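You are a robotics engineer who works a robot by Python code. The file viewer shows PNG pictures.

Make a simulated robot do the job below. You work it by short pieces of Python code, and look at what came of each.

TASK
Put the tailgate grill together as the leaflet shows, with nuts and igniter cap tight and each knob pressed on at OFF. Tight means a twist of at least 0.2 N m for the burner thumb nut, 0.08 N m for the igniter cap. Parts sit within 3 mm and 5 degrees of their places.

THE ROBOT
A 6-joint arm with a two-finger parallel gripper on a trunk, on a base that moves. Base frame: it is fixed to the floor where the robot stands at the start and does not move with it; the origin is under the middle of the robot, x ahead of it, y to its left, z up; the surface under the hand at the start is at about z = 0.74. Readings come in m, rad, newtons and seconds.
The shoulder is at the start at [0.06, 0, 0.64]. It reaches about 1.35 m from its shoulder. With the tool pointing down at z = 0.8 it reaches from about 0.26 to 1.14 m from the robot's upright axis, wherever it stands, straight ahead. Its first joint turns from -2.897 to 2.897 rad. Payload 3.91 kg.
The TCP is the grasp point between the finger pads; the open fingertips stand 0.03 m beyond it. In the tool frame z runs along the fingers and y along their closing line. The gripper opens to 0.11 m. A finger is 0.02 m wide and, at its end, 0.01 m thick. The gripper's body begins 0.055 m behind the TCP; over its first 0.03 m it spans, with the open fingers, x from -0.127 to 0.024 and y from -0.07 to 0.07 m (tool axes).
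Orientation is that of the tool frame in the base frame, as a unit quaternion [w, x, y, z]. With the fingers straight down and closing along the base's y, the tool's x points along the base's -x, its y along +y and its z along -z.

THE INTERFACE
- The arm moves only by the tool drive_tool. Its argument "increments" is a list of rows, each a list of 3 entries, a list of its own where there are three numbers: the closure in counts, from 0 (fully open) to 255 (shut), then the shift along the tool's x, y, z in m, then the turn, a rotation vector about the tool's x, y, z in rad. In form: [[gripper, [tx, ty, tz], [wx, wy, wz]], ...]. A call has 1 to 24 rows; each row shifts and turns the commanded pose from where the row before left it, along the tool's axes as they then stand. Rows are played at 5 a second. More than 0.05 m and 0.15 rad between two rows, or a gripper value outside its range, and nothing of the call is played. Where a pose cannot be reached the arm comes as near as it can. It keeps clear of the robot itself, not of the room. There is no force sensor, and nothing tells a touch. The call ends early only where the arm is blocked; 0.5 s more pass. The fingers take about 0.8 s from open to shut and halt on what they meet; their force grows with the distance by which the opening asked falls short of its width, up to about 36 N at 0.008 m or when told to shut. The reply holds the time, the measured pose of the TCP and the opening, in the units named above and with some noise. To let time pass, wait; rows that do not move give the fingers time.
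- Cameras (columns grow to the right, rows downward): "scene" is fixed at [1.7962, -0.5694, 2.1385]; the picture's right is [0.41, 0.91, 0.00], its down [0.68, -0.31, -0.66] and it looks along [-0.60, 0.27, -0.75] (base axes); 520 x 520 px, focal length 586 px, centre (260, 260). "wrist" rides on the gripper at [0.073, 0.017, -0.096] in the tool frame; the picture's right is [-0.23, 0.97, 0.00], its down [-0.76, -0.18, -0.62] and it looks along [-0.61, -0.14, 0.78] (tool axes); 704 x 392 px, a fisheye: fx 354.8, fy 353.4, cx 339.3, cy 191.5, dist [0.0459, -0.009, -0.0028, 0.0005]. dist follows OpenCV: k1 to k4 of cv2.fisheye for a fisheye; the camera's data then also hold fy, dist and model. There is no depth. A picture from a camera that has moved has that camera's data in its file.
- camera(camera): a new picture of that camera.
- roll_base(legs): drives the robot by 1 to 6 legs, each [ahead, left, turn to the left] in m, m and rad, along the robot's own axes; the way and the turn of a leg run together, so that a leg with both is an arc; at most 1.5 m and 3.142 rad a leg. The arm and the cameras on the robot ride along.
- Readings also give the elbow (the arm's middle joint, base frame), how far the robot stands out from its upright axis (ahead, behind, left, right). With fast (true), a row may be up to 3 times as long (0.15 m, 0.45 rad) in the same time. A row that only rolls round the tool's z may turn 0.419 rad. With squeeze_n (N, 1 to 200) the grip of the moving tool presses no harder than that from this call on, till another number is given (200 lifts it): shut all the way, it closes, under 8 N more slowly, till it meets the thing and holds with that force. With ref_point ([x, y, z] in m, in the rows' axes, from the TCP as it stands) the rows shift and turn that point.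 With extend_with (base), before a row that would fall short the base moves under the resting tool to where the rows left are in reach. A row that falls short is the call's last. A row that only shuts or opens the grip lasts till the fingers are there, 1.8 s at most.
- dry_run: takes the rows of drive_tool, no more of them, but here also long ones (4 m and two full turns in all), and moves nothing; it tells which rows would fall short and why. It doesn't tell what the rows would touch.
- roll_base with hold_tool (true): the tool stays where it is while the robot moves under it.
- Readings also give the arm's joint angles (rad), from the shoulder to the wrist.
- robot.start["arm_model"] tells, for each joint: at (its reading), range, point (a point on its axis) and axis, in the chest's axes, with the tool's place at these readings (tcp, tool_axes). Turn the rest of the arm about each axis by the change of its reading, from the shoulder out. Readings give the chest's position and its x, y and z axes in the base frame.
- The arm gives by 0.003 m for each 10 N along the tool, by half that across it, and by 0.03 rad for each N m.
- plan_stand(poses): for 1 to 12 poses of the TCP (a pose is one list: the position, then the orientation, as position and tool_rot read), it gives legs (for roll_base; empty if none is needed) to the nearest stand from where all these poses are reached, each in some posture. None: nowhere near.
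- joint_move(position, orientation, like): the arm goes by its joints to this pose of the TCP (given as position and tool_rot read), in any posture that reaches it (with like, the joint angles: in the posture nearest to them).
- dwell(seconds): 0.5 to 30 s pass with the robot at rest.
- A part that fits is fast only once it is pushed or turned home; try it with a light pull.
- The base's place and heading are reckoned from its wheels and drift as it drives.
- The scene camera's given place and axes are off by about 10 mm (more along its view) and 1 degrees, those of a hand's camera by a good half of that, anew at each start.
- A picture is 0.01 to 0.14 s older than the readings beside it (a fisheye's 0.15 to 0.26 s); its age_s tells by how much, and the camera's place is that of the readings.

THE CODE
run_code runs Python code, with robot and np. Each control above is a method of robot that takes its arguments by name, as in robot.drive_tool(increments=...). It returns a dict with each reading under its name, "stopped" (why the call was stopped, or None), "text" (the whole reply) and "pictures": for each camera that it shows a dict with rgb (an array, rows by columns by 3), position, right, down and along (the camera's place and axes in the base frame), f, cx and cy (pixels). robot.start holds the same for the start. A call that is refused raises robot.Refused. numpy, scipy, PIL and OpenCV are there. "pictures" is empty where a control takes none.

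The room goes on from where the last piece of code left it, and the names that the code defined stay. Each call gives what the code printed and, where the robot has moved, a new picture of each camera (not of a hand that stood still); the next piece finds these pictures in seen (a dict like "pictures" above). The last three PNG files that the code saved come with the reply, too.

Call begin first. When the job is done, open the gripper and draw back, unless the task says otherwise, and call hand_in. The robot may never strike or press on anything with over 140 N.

Request:
begin()

```text
The code runs in /workdir/runs/start0.
clock: 0.0
position: [0.5926, -0.0286, 1.1617]
tool_rot: [-0.001, -0.001, 1.0, 0.001]
gripper_width: 0.1102
joint angles: [0.054, -0.082, 0.0, 1.491, 0.0, 1.731, -0.054]
elbow: [0.0574, -0.0001, 1.2354]
robot x, y, heading: [0.0019, -0.0004, 0.004]
stands out: [0.722, 0.305, 0.305, 0.305]
chest position: [0.0623, 0.0007, 0.6389]
chest axes: [[1.0, 0.0, -0.0026], [0.0, 1.0, 0.0001], [0.0026, -0.0001, 1.0]]
at 0 s; pictures: scene, wrist
```

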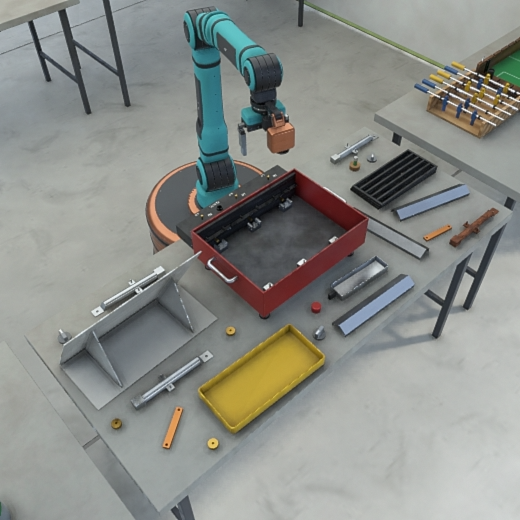

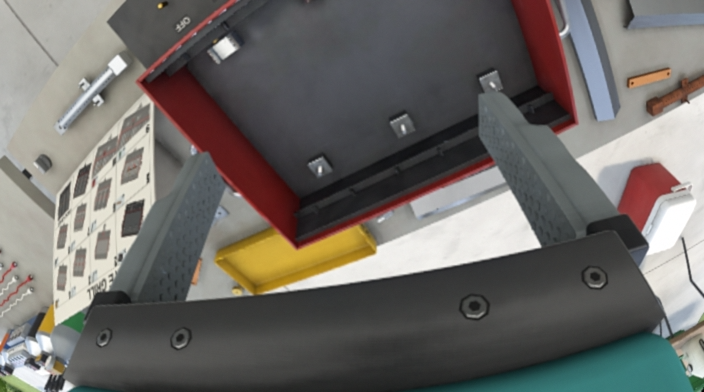

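```python
import time, json
s=robot.start
for k,v in s.items():
    if k!='pictures': print(k, v)
for k,p in s['pictures'].items():
    print(k,{a:(b if a!='rgb' else b.shape) for a,b in p.items()})
from PIL import Image
import cv2
Image.fromarray(s['pictures']['scene']['rgb']).resize((1560,1560),Image.LANCZOS).save('s.png')
Image.fromarray(s['pictures']['wrist']['rgb']).resize((1408,784),Image.LANCZOS).save('w.png')
print([m for m in dir(robot) if not m.startswith('_')])
```

```text
stopped None
text clock: 0.0
position: [0.5926, -0.0286, 1.1617]
tool_rot: [-0.001, -0.001, 1.0, 0.001]
gripper_width: 0.1102
joint angles: [0.054, -0.082, 0.0, 1.491, 0.0, 1.731, -0.054]
elbow: [0.0574, -0.0001, 1.2354]
robot x, y, heading: [0.0019, -0.0004, 0.004]
stands out: [0.722, 0.305, 0.305, 0.305]
chest position: [0.0623, 0.0007, 0.6389]
chest axes: [[1.0, 0.0, -0.0026], [0.0, 1.0, 0.0001], [0.0026, -0.0001, 1.0]]
clock 0.0
position [0.5926, -0.0286, 1.1617]
tool_rot [-0.001, -0.001, 1.0, 0.001]
gripper_width 0.1102
joint angles [0.054, -0.082, 0.0, 1.491, 0.0, 1.731, -0.054]
elbow [0.0574, -0.0001, 1.2354]
robot x, y, heading [0.0019, -0.0004, 0.004]
stands out [0.722, 0.305, 0.305, 0.305]
chest position [0.0623, 0.0007, 0.6389]
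chest axes [[1.0, 0.0, -0.0026], [0.0, 1.0, 0.0001], [0.0026, -0.0001, 1.0]]
arm_model {'at': [0.05376, -0.08133, 0.0, 1.49034, 0.0, 1.73102, -0.05376], 'range': [[-2.86234, 2.86234], [-1.46608, 2.05949], [0.0, 0.0], [0.03491, 2.56563], [-2.86234, 2.86234], [-2.00713, 2.00713], [-3.00197, 3.00197]], 'point': [[-0.0013, 0.0, -0.1493], [-0.0017, 0.0001, 0.0007], [-0.0165, 0.0008, 0.1779], [-0.0052, 0.0002, 0.5953], [0.1597, -0.0087, 0.6695], [0.5263, -0.0284, 0.7304], [0.5266, -0.0284, 0.6604]], 'axis': [[0.0026, -0.0001, -1.0], [0.0537, 0.9986, 0.0001], [0.0, 0.0, 0.0], [0.0537, 0.9986, 0.0001], [0.9851, -0.053, 0.1636], [0.0537, 0.9986, 0.0001], [0.0042, -0.0001, -1.0]], 'slides': [False, False, False, False, False, False, False], 'tcp': [0.5271, -0.0284, 0.5254], 'tool_axes': [[-1.0, 0.0, -0.0042], [0.0, 1.0, -0.0001], [0.0042, -0.0001, -1.0]]}
scene {'position': array([ 1.7962, -0.5694,  2.1385]), 'right': array([0.4099, 0.9121, 0.    ]), 'down': array([ 0.6848, -0.3078, -0.6605]), 'along': array([-0.6025,  0.2708, -0.7508]), 'f': 585.5, 'cx': 260.0, 'cy': 260.0, 'age_s': 0.071, 'rgb': (520, 520, 3)}
wrist {'position': array([ 0.5224, -0.0108,  1.258 ]), 'right': array([2.277e-01, 9.737e-01, 2.000e-04]), 'down': array([ 0.7621, -0.1784,  0.6224]), 'along': array([ 0.6061, -0.1416, -0.7827]), 'f': 354.8, 'cx': 339.3, 'cy': 191.5, 'fy': 353.4, 'dist': array([ 0.0459, -0.009 , -0.0028,  0.0005]), 'model': 'fisheye', 'age_s': 0.214, 'rgb': (392, 704, 3)}
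['Refused', 'start']
at 0 s; pictures: s.png, w.png
```

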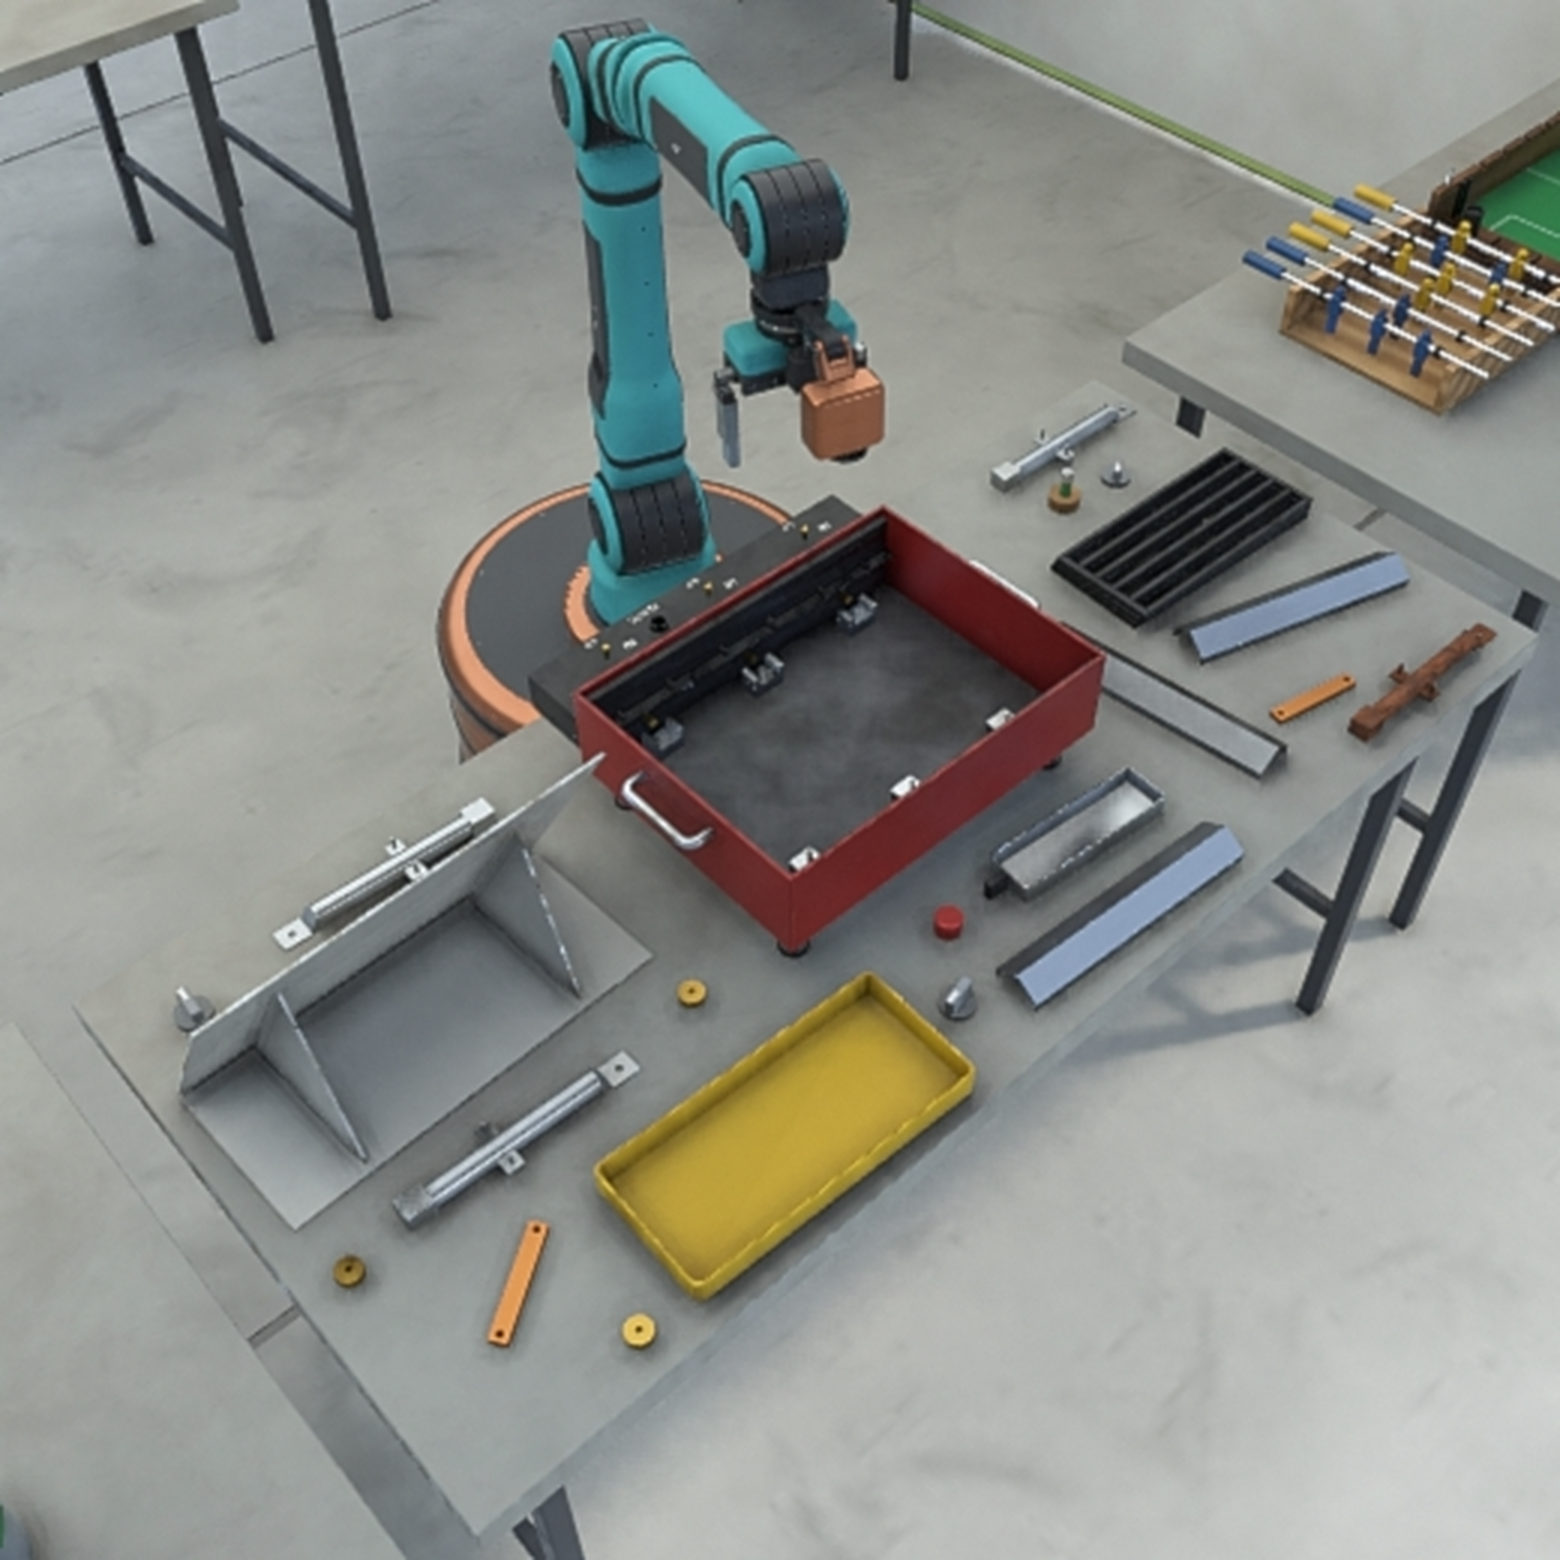

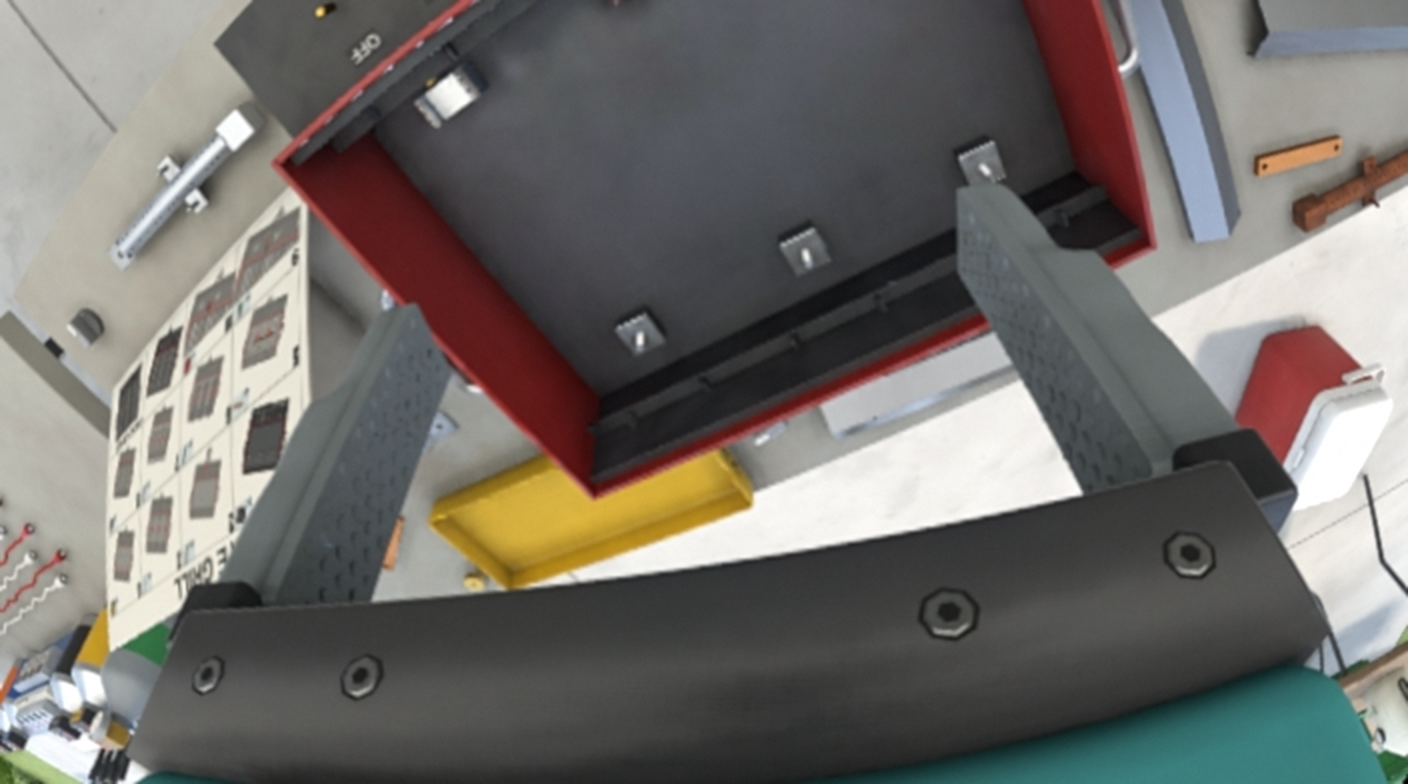

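```python
lib = r'''
import numpy as np, cv2, time
from PIL import Image, ImageDraw
from scipy.spatial.transform import Rotation as Rot
np.set_printoptions(precision=4, suppress=True, linewidth=160)
def q2R(q): return Rot.from_quat([q[1],q[2],q[3],q[0]]).as_matrix()
def R2q(R):
    q=Rot.from_matrix(R).as_quat(); return [float(q[3]),float(q[0]),float(q[1]),float(q[2])]
def rv(v): return Rot.from_rotvec(v).as_matrix()
def Rz(a): return rv([0,0,a])
def Ry(a): return rv([0,a,0])
def Rx(a): return rv([a,0,0])
D=np.pi/180
R0=np.array([[-1.,0,0],[0,1,0],[0,0,-1]])
def camR(p): return np.array([p['right'],p['down'],p['along']],float).T
def ray(p,u,v):
    if p.get('model')=='fisheye':
        x=(u-p['cx'])/p['f']; y=(v-p['cy'])/p['fy']; td=np.hypot(x,y); k=p['dist']; t=td
        for i in range(20):
            t=t-(t*(1+k[0]*t**2+k[1]*t**4+k[2]*t**6+k[3]*t**8)-td)/(1+3*k[0]*t**2+5*k[1]*t**4+7*k[2]*t**6+9*k[3]*t**8)
        d=np.array([np.sin(t)*x/max(td,1e-9),np.sin(t)*y/max(td,1e-9),np.cos(t)])
    else:
        d=np.array([(u-p['cx'])/p['f'],(v-p['cy'])/p['f'],1]); d/=np.linalg.norm(d)
    return camR(p)@d
def proj(p,P):
    P=np.asarray(P,float); c=(P-np.asarray(p['position']))@camR(p)
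    if p.get('model')=='fisheye':
        r=np.hypot(c[...,0],c[...,1]); t=np.arctan2(r,c[...,2]); k=p['dist']
        td=t*(1+k[0]*t**2+k[1]*t**4+k[2]*t**6+k[3]*t**8); s=td/np.maximum(r,1e-12)
        return np.stack([p['cx']+p['f']*c[...,0]*s,p['cy']+p['fy']*c[...,1]*s],-1)
    return np.stack([p['cx']+p['f']*c[...,0]/c[...,2],p['cy']+p['f']*c[...,1]/c[...,2]],-1)
def onz(p,u,v,z):
    d=ray(p,u,v); o=np.asarray(p['position']); return o+d*(z-o[2])/d[2]
def tri(obs):
    A=np.zeros((3,3)); b=np.zeros(3)
    for p,u,v in obs:
        d=ray(p,u,v); M=np.eye(3)-np.outer(d,d); A+=M; b+=M@np.asarray(p['position'])
    P=np.linalg.solve(A,b)
    return P,[float(np.round(np.linalg.norm(proj(p,P)-[u,v]),1)) for p,u,v in obs]
'''
open('lib.py','w').write(lib); exec(lib)
sc=robot.start['pictures']['scene']
pts={'burnerA':(385,870),'knobA':(192,1012),'burnerB':(515,1140),'nut1':(691,992),'nut2':(349,1271),'nut3':(639,1331),'orange1':(518,1283),'tray':(785,1135),'cap':(948,922),'knobB':(958,1000),'tent1':(1125,915),'cup':(1078,835),'tent2':(1180,705),'tent3':(1295,605),'orange2':(1312,697),'rusty':(1422,680),'grate':(1183,535),'battery':(1065,497),'knobC':(1117,475),'burnerC':(1062,447),'easel1':(185,1100),'easel2':(297,1228),'easel3':(651,957),'tab1':(75,1005),'tab2':(478,1535),'tab3':(1535,635),'tab4':(1095,382),'foot':(793,950)}
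for k,(u,v) in pts.items(): print(k,onz(sc,u/3,v/3,0.745))
for k,(u,v) in {'c1':(577,693),'c2':(883,508),'c3':(1105,657),'c4':(793,877)}.items(): print(k,onz(sc,u/3,v/3,0.88))
wr=robot.start['pictures']['wrist']
print(tri([(sc,577/3,693/3),(wr,277/2,160/2)]))
print(tri([(sc,793/3,877/3),(wr,594/2,495/2)]))
print(tri([(sc,1105/3,657/3),(wr,1155/2,245/2)]))
print(tri([(sc,604/3,755/3),(wr,310/2,370/2)]))
print(tri([(sc,192/3,1040/3),(wr,108/2,648/2)]))
```

```text
burnerA [ 0.6248 -0.4807  0.745 ]
knobA [ 0.7166 -0.6944  0.745 ]
burnerB [ 0.9722 -0.4592  0.745 ]
nut1 [ 0.8891 -0.2549  0.745 ]
nut2 [ 1.034  -0.6276  0.745 ]
nut3 [ 1.1844 -0.4224  0.745 ]
orange1 [ 1.1031 -0.5003  0.745 ]
tray [ 1.0667 -0.2366  0.745 ]
cap [0.9161 0.0079 0.745 ]
knobB [ 1.0018 -0.0266  0.745 ]
tent1 [0.9802 0.1717 0.745 ]
cup [0.8723 0.1818 0.745 ]
tent2 [0.7579 0.3787 0.745 ]
tent3 [0.6762 0.5879 0.745 ]
orange2 [0.8072 0.5181 0.745 ]
rusty [0.8355 0.6453 0.745 ]
grate [0.5184 0.5371 0.745 ]
battery [0.3985 0.4435 0.745 ]
knobC [0.3881 0.5243 0.745 ]
burnerC [0.3115 0.49   0.745 ]
easel1 [ 0.8099 -0.7202  0.745 ]
easel2 [ 0.9768 -0.6581  0.745 ]
easel3 [ 0.8353 -0.2748  0.745 ]
tab1 [ 0.6631 -0.7941  0.745 ]
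tab2 [ 1.2863 -0.5941  0.745 ]
tab3 [0.8299 0.8081 0.745 ]
tab4 [0.2103 0.5992 0.745 ]
foot [ 0.8842 -0.1456  0.745 ]
c1 [ 0.5978 -0.2528  0.88  ]
c2 [0.4679 0.1524 0.88  ]
c3 [0.7698 0.2543 0.88  ]
c4 [ 0.8984 -0.1529  0.88  ]
(array([ 0.5954, -0.2609,  0.8876]), [3.4, 8.3])
(array([ 0.9029, -0.1611,  0.8893]), [2.0, 3.6])
(array([0.7699, 0.2563, 0.8817]), [0.9, 1.9])
(array([ 0.7188, -0.2795,  0.9298]), [5.2, 11.3])
(array([ 0.9273, -0.6833,  0.997 ]), [4.3, 4.6])
at 0 s; pictures: none, as the robot has not moved
```

```python
lib2 = r'''
class S: pass
def upd(r):
    S.r=r; S.p=np.array(r['position']); S.R=q2R(r['tool_rot']); S.w=r['gripper_width']; S.q=np.array(r['joint angles'])
    return r
def sync(): S.cp=S.p.copy(); S.cR=S.R.copy()
def mkrows(p0,R0_,p1,R1,g,step=0.04,astep=0.12,n=None):
    dv=Rot.from_matrix(R0_.T@R1).as_rotvec()
    if n is None: n=max(1,int(np.ceil(np.linalg.norm(p1-p0)/step)),int(np.ceil(np.linalg.norm(dv)/astep)))
    rows=[]; Rp=R0_
    for i in range(n):
        rows.append([int(g),[float(x) for x in Rp.T@(p1-p0)/n],[float(x) for x in dv/n]]); Rp=Rp@rv(dv/n)
    return rows
def play(rows,**kw):
    for i in range(0,len(rows),24):
        ch=rows[i:i+24]
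        r=upd(robot.drive_tool(increments=ch,**kw))
        for g,t,w in ch:
            S.cp=S.cp+S.cR@np.array(t); S.cR=S.cR@rv(w); S.g=g
        if r['stopped']:
            print('STOPPED',r['stopped'],r['text']); sync(); raise RuntimeError('stopped')
    return r
def err():
    return (S.p-S.cp)*1000, Rot.from_matrix(S.R@S.cR.T).as_rotvec()/D
def st(tag=''):
    e,a=err(); print(tag,'p',S.p,'err mm',np.round(e,1),'deg',np.round(a,2),'w %.4f'%S.w,'t',S.r['clock'])
def go(p=None,R=None,g=None,step=0.04,astep=0.12,n=None,**kw):
    p=S.cp if p is None else np.array(p,float); R=S.cR if R is None else R; g=S.g if g is None else g
    return play(mkrows(S.cp,S.cR,p,R,g,step,astep,n),**kw)
def path(wps,g=None,step=0.04,astep=0.12,**kw):
    g=S.g if g is None else g; rows=[]; p,R=S.cp,S.cR
    for w in wps:
        p1=p if w[0] is None else np.array(w[0],float); R1=R if w[1] is None else w[1]
        rows+=mkrows(p,R,p1,R1,g,step,astep); p,R=p1,R1
    return play(rows,**kw)
def dry(wps,g=None):
    g=S.g if g is None else g; rows=[]; p,R=S.cp,S.cR
    for w in wps:
        p1=p if w[0] is None else np.array(w[0],float); R1=R if w[1] is None else w[1]
        rows+=mkrows(p,R,p1,R1,g,0.3,0.8); p,R=p1,R1
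    return robot.dry_run(increments=rows)['text']
def grip(g,**kw): return play([[int(g),[0,0,0],[0,0,0]]],**kw)
def gw(w): return int(np.clip(round(255*(1-w/0.11)),0,255))
def TR(yaw,tilt=0,roll=0):
    return Rz(yaw*D)@Ry(-tilt*D)@Rx(roll*D)@R0
PIC={}
def snap(name=None,cam='wrist'):
    r=robot.camera(camera=cam); p=dict(r['pictures'][cam])
    if 'position' in r and 'tool_rot' in r: upd(r)
    p['tp']=S.p.copy(); p['tR']=S.R.copy(); p['cp']=S.cp.copy(); p['cR']=S.cR.copy(); p['w']=S.w
    if name: PIC[name]=p
    return p
def show(p,fn='a.png',box=None,k=2,grid=True):
    im=Image.fromarray(p['rgb'] if isinstance(p,dict) else p)
    if box is None: box=(0,0,im.width,im.height)
    im=im.crop(box); im=im.resize((int(im.width*k),int(im.height*k)),Image.BICUBIC); im.save(fn); return im
def rect(p,o,ex,ey,w,h,res):
    u,v=np.meshgrid((np.arange(int(w/res))+0.5)*res,(np.arange(int(h/res))+0.5)*res)
    P=np.asarray(o)+u[...,None]*np.asarray(ex)+v[...,None]*np.asarray(ey)
    m=proj(p,P).astype(np.float32)
    return cv2.remap(p['rgb'],m[...,0],m[...,1],cv2.INTER_CUBIC)
'''
open('lib2.py','w').write(lib2); exec(lib2)
upd(robot.start); sync(); S.g=0
wps=[([0.55,-0.3,1.16],TR(25,15)),([0.56,-0.56,1.05],TR(30,35))]
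print(dry(wps))
```

```text
every row is in reach
at 0 s; pictures: scene, wrist
```

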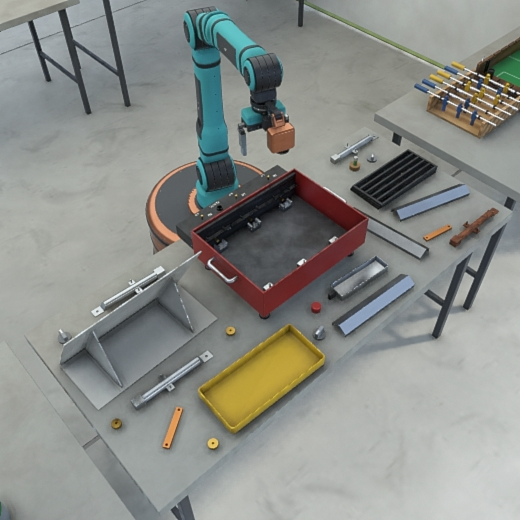

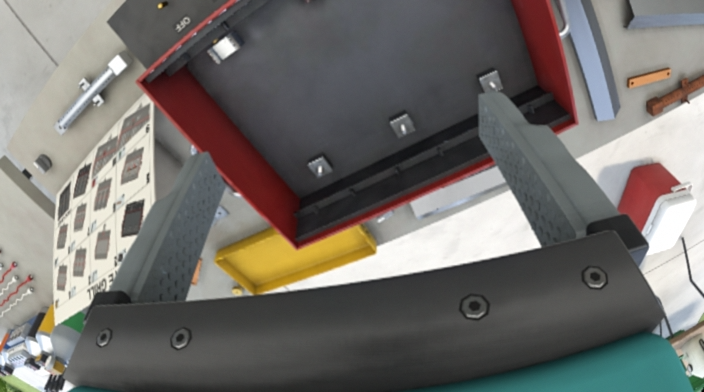

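```python
r=path(wps); st(); print(r['text'])
p=snap('leaf0'); st()
Image.fromarray(p['rgb'][::-1,::-1]).resize((1408,784),Image.BICUBIC).save('a.png')
```

```text
p [ 0.5598 -0.5609  1.0526] err mm [-0.2 -0.9  2.6] deg [ 0.02 -0.18 -0.23] w 0.1102 t 4.3
clock: 4.3
position: [0.5598, -0.5609, 1.0526]
tool_rot: [0.292, -0.245, 0.921, 0.077]
gripper_width: 0.1102
joint angles: [1.002, 0.232, 0.0, 1.393, 0.614, 1.492, -1.564]
elbow: [0.1574, -0.1529, 1.2061]
joints allow a turn about the tool's z of: [4.538, -1.396]
robot x, y, heading: [0.0019, -0.0004, 0.004]
stands out: [0.645, 0.305, 0.305, 0.684]
chest position: [0.0616, -0.0009, 0.6404]
chest axes: [[1.0, 0.0, -0.0027], [0.0001, 1.0, 0.0026], [0.0027, -0.0026, 1.0]]
 p [ 0.5598 -0.5609  1.0526] err mm [-0.2 -0.9  2.6] deg [ 0.02 -0.18 -0.23] w 0.1102 t 4.3
at 4 s; pictures: scene, wrist, a.png
```

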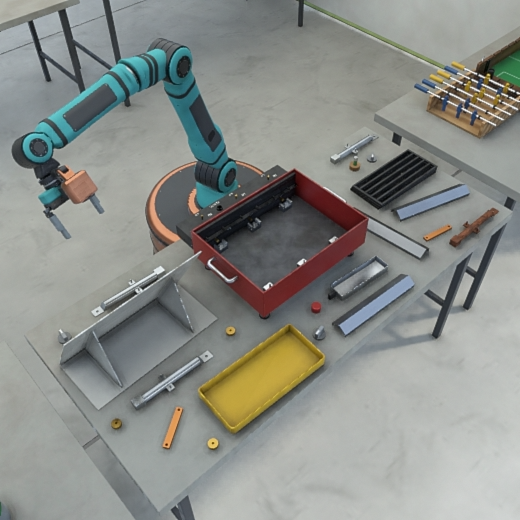

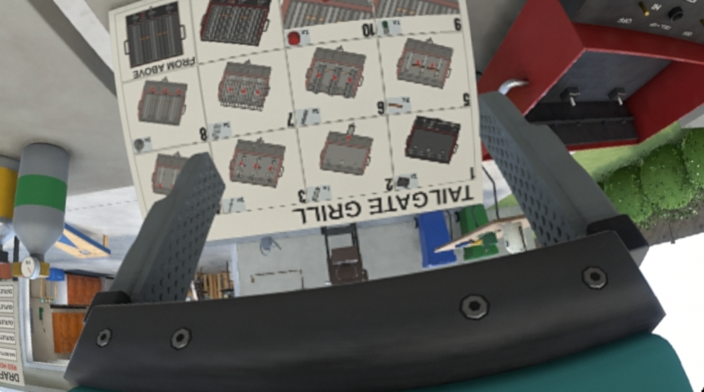

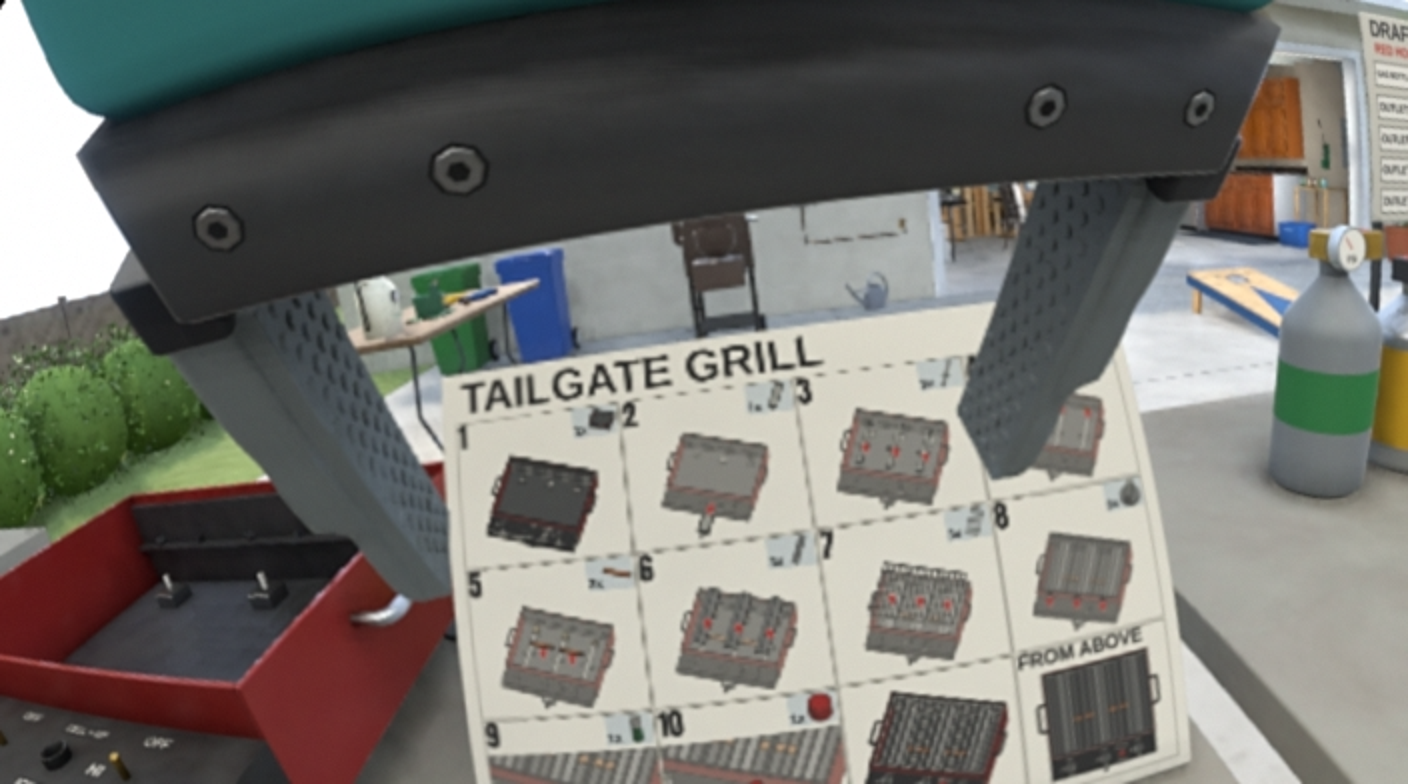

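```python
go([0.56,-0.56,0.98],TR(22,28)); st()
p=snap('leaf1')
Image.fromarray(p['rgb'][::-1,::-1]).resize((1408,784),Image.BICUBIC).save('a.png')
```

```text
p [ 0.5595 -0.5592  0.9823] err mm [-0.5  0.8  2.3] deg [0.09 0.06 0.02] w 0.1102 t 5.2
at 5 s; pictures: scene, wrist, a.png
```

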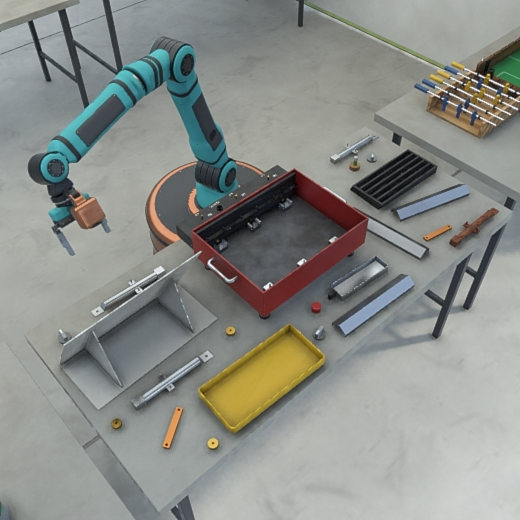

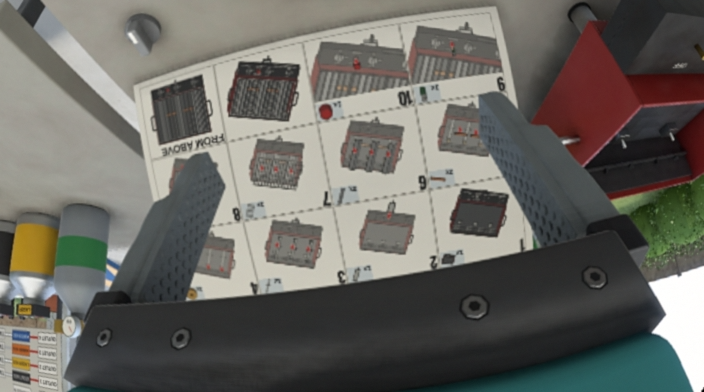

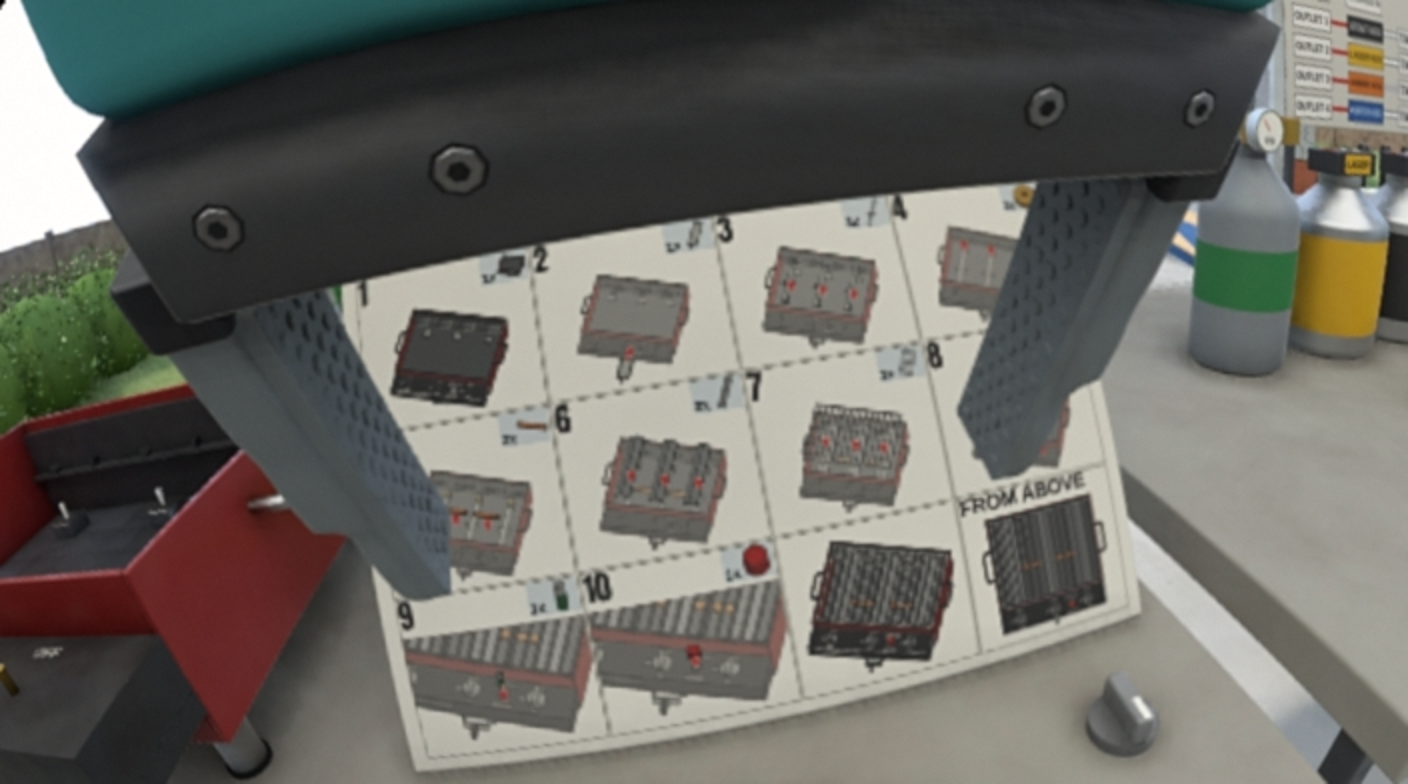

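```python
def fl(u,v): return (703.5-u/2+0.25-0.25,391.5-v/2)
a,b=PIC['leaf0'],PIC['leaf1']
prs={'BR':((1192,762),(1141,612)),'red':((819,707),(756,559)),'n1':((463,436),(364,293)),'n3':((803,391),(725,229)),'n8':((1001,516),(934,354)),'n9':((493,735),(406,616)),'n6':((646,568),(563,420)),'n7':((826,545),(754,386))}
PP={}
for k,(x,y) in prs.items():
    P,e=tri([(a,*fl(*x)),(b,*fl(*y))]); PP[k]=P; print(k,P,e)
A=np.array(list(PP.values())); c=A.mean(0); n=np.linalg.svd(A-c)[2][2]; n*=-np.sign(n[0]); print(c,n)
print(onz(b,*fl(418,770),0.745),onz(b,*fl(1141,612),0.745))
```

```text
BR [ 0.7944 -0.754   0.7223] [1.0, 1.0]
red [ 0.7526 -0.517   0.8022] [1.2, 1.3]
n1 [ 0.7836 -0.2899  0.9583] [2.0, 2.1]
n3 [ 0.8545 -0.4977  0.9601] [1.8, 1.9]
n8 [ 0.8429 -0.6162  0.882 ] [1.2, 1.2]
n9 [ 0.6904 -0.3277  0.7956] [1.2, 1.3]
n6 [ 0.7772 -0.4106  0.8753] [1.4, 1.5]
n7 [ 0.8078 -0.5145  0.8797] [1.3, 1.4]
[ 0.7879 -0.491   0.8594] [-0.8085 -0.277   0.5192]
[ 0.6259 -0.3543  0.745 ] [ 0.7684 -0.7425  0.745 ]
at 5 s; pictures: none, as the robot has not moved
```

```python
bn=n.copy(); bex=np.cross([0,0,1],bn); bex/=np.linalg.norm(bex); bey=np.cross(bex,bn)
if bey[2]>0: bey=-bey
print(bex,bey)
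w0=robot.start['pictures']['wrist']; R_s=q2R(robot.start['tool_rot'])
CT=R_s.T@(w0['position']-np.array(robot.start['position'])); CR=R_s.T@camR(w0); print(CT,CR)
def pose_for(target,R,dist,uv=(350,110)):
    d=R@R_s.T@ray(w0,*uv); cam=np.asarray(target)-d*dist
    return cam-R@CT
def panel(i):
    r_,c_=divmod(i-1,4)
    return PP['n6']+bex*((c_-1)*0.11+0.047)+bey*((r_-1)*0.095+0.038)
for i in [1,2,3,4]:
    R=TR(19,40); tp=pose_for(panel(i),R,0.205)
    tips=[tp+R@np.array([x,y,0.03]) for x in(-.01,.01) for y in(-.065,.065)]
    print(i,tp,min((t-c)@bn for t in tips))
R=TR(19,40)
go(pose_for(panel(2),R,0.22),R); st(); p=snap('L2')
Image.fromarray(p['rgb'][::-1,::-1]).resize((1408,784),Image.BICUBIC).save('a.png')
```

```text
[ 0.3241 -0.946   0.    ] [-0.4912 -0.1683 -0.8546]
[ 0.0704  0.0181 -0.0961] [[-0.2296 -0.7605 -0.6074]
 [ 0.9732 -0.1787 -0.1444]
 [ 0.0013 -0.6243  0.7812]]
1 [ 0.7199 -0.3676  0.9814] 0.052458685403192234
2 [ 0.7555 -0.4716  0.9814] 0.05245868540319222
3 [ 0.7912 -0.5757  0.9814] 0.05245868540319215
4 [ 0.8268 -0.6798  0.9814] 0.05245868540319209
 p [ 0.7414 -0.4741  0.9898] err mm [-0.9  1.   2.1] deg [-0.12  0.28 -0.28] w 0.1102 t 6.9
at 7 s; pictures: scene, wrist, a.png
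```

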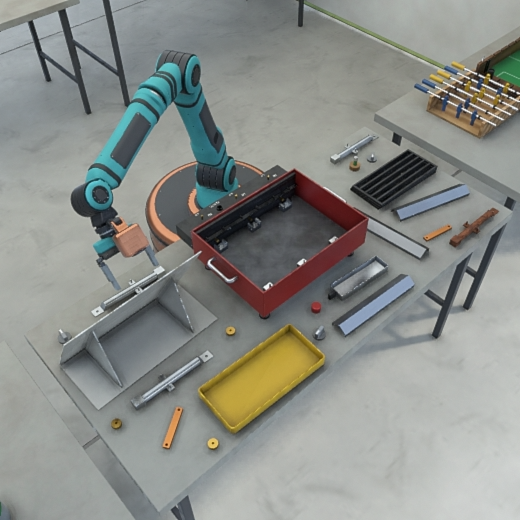

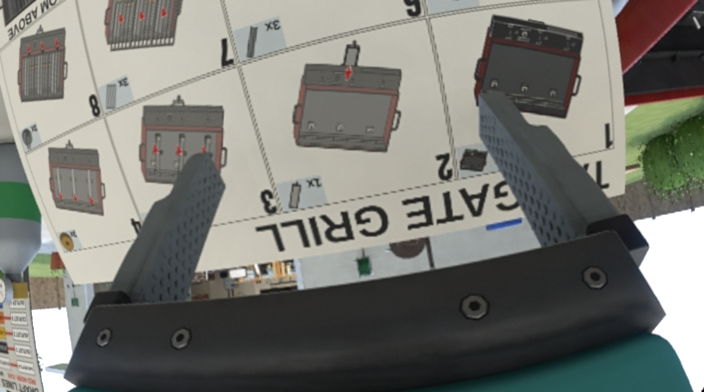

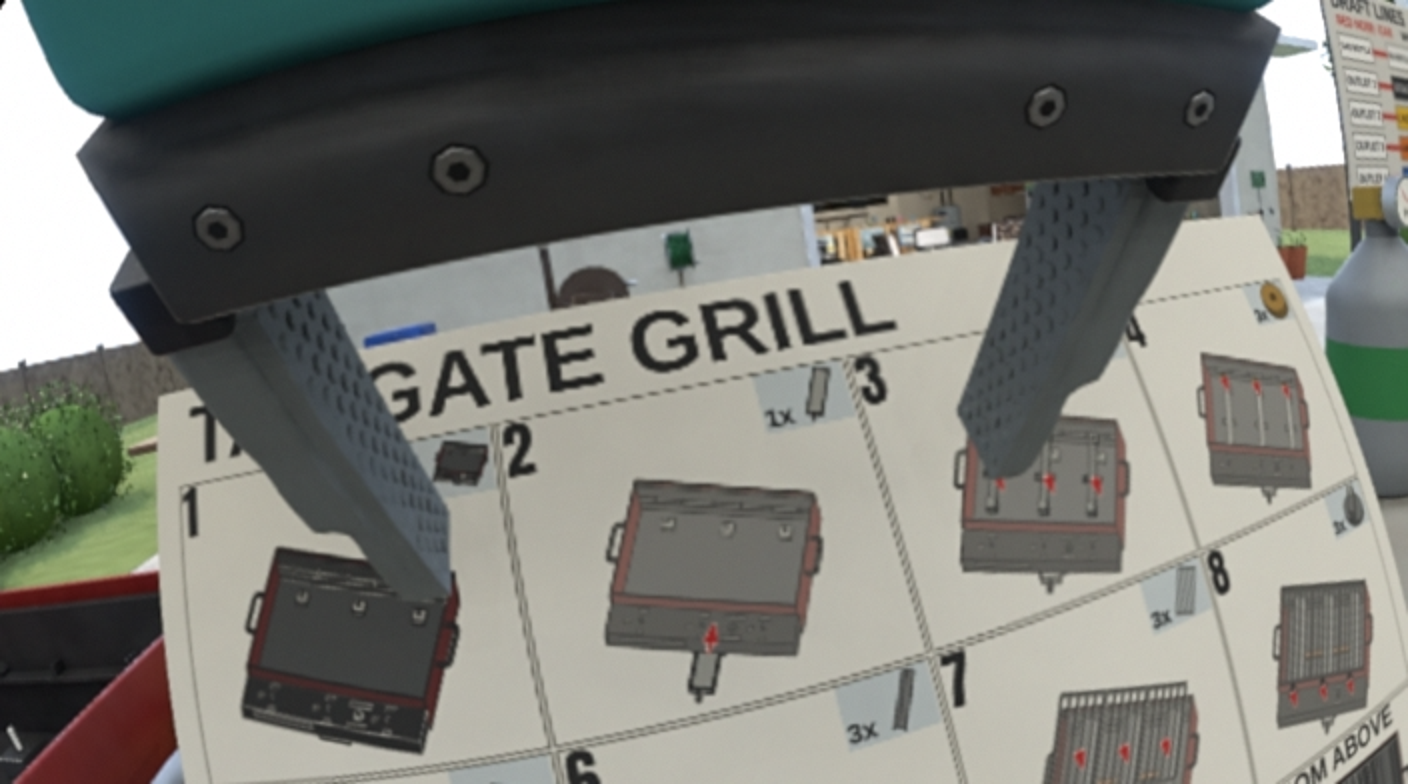

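```python
for i in [1,3,4]:
    go(pose_for(panel(i),R,0.22),R); p=snap('L%d'%i)
sift=cv2.SIFT_create(contrastThreshold=0.02)
MASK=np.zeros((392,704),np.uint8)
cv2.fillPoly(MASK,[np.array([(0,0),(704,0),(704,250),(650,215),(560,115),(500,85),(470,88),(470,150),(528,240),(360,268),(195,292),(232,185),(212,145),(185,150),(145,195),(90,285),(0,330)],np.int32)],255)
def feats(p):
    if 'kp' not in p:
        g=cv2.cvtColor(p['rgb'],cv2.COLOR_RGB2GRAY); g=cv2.resize(g,None,fx=2,fy=2,interpolation=cv2.INTER_CUBIC)
        k,d=sift.detectAndCompute(g,cv2.resize(MASK,None,fx=2,fy=2))
        p['kp']=np.array([x.pt for x in k])/2-0.25-0.125; p['ds']=d
    return p['kp'],p['ds']
def match(a,b,ratio=0.75):
    ka,da=feats(a); kb,db=feats(b)
    m=cv2.BFMatcher().knnMatch(da,db,k=2)
    return [(x.queryIdx,x.trainIdx) for x,y in m if x.distance<ratio*y.distance]
pts=[]
for x,y in [('L1','L2'),('L2','L3'),('L3','L4'),('leaf1','L2'),('leaf1','L3'),('leaf0','L2')]:
    a,b=PIC[x],PIC[y]; l=[]
    for i,j in match(a,b):
        P,e=tri([(a,*a['kp'][i]),(b,*b['kp'][j])])
        if max(e)<5 and abs((P-c)@bn)<0.06: l.append(P)
    l=np.array(l); pts+=list(l); print(x,y,len(l),np.percentile((l-c)@bn,[20,50,80]))
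def tile(names,fn='a.png',box=(170,0,530,260),k=2.2,flip=True,cols=2):
    ims=[]
    for nm in names:
        im=Image.fromarray(PIC[nm]['rgb']).crop(box); im=im.resize((int(im.width*k),int(im.height*k)),Image.BICUBIC)
        ims.append(im.rotate(180) if flip else im)
    W,H=ims[0].size; out=Image.new('RGB',(W*cols,H*((len(ims)+cols-1)//cols)))
    for i,im in enumerate(ims): out.paste(im,((i%cols)*W,(i//cols)*H))
    out.save(fn)
tile(['L1','L2','L3','L4'])
```

```text
L1 L2 122 [0.0238 0.0297 0.0314]
L2 L3 136 [0.0278 0.0286 0.0302]
L3 L4 120 [0.0232 0.027  0.0298]
leaf1 L2 20 [-0.0146 -0.003   0.0082]
leaf1 L3 18 [0.0011 0.0063 0.0095]
leaf0 L2 68 [0.0234 0.032  0.0397]
at 13 s; pictures: scene, wrist, a.png
```

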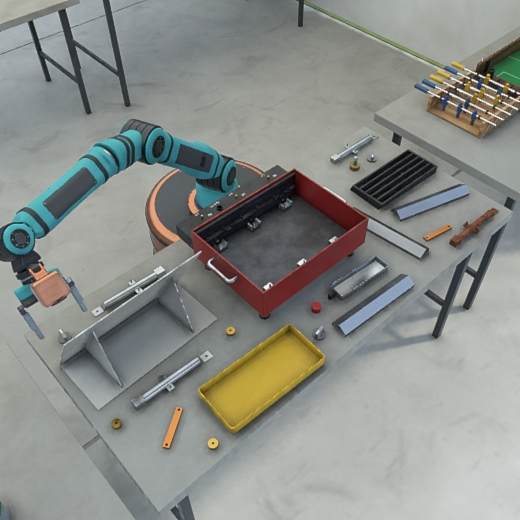

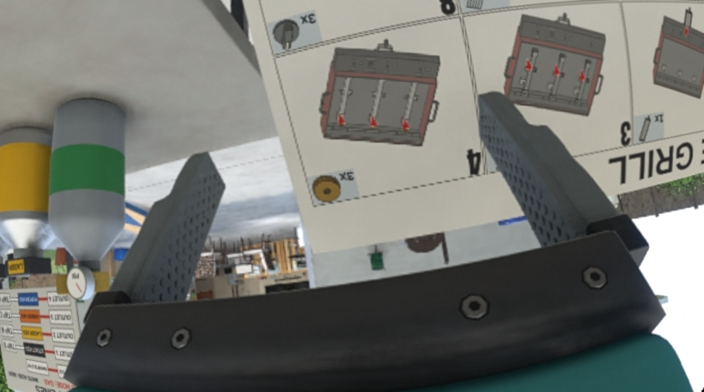

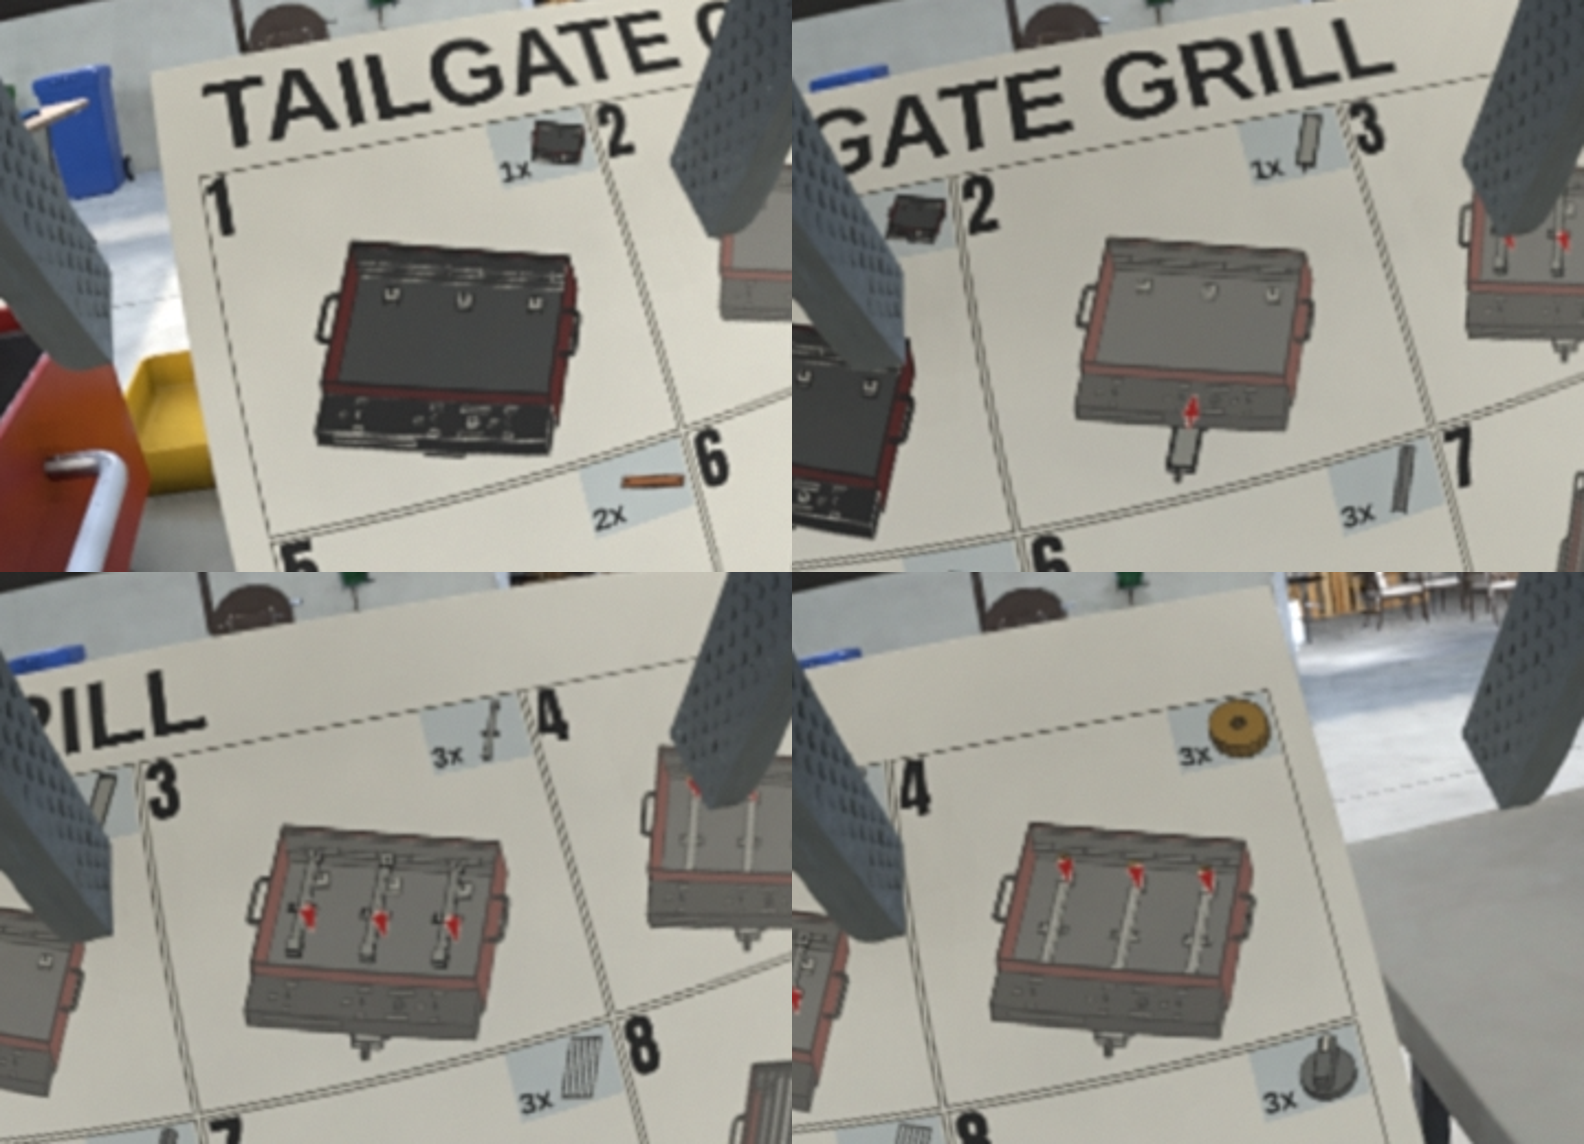

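```python
A=np.array(pts[:378]); 
for it in range(3):
    c2=A.mean(0); n2=np.linalg.svd(A-c2)[2][2]; n2*=-np.sign(n2[0]); d=(A-c2)@n2; A=A[abs(d)<2*d.std()]
print(c2,n2,d.std())
for i in range(5,13):
    Rr=TR(19,40); tp=pose_for(panel(i),Rr,0.22)
    tips=[tp+Rr@np.array([x,y,0.03]) for x in(-.01,.01) for y in(-.065,.065)]
    print(i,tp,min((t-c2)@n2 for t in tips))
```

```text
[ 0.8077 -0.5078  0.9358] [-0.8109 -0.2958  0.5049] 0.0017983779852257839
5 [ 0.66   -0.387   0.9065] 0.03657496989632953
6 [ 0.6957 -0.4911  0.9065] 0.03844316482796515
7 [ 0.7313 -0.5951  0.9065] 0.04031135975960057
8 [ 0.767  -0.6992  0.9065] 0.04217955469123599
9 [ 0.6134 -0.403   0.8253] 0.038151776220664596
10 [ 0.649  -0.507   0.8253] 0.04001997115230001
11 [ 0.6847 -0.6111  0.8253] 0.041888166083935446
12 [ 0.7203 -0.7152  0.8253] 0.04375636101557087
at 13 s; pictures: none, as the robot has not moved
```

```python
for i in [8,7,6,5]:
    go(pose_for(panel(i),R,0.215),R); p=snap('L%d'%i)
tile(['L5','L6','L7','L8'],'a.png')
R=TR(19,32)
for i in [9,10,11,12]:
    tp=pose_for(panel(i)+[0,0,0.008],R,0.215)
    tips=[tp+R@np.array([x,y,0.03]) for x in(-.01,.01) for y in(-.065,.065)]
    print(i,tp,min((t-c2)@n2 for t in tips))
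    go(tp,R); p=snap('L%d'%i)
tile(['L9','L10','L11','L12'],'b.png')
go(S.cp+[-0.12,0.02,0.15]); st()
```

```text
9 [ 0.6266 -0.3988  0.8416] 0.03482319787572285
10 [ 0.6622 -0.5029  0.8416] 0.03669139280735823
11 [ 0.6979 -0.6069  0.8416] 0.03855958773899366
12 [ 0.7335 -0.711   0.8416] 0.04042778267062908
 p [ 0.6135 -0.6906  0.9935] err mm [-0.   0.4  1.9] deg [ 0.   -0.02 -0.19] w 0.1102 t 25.4
at 25 s; pictures: scene, wrist, a.png, b.png
```

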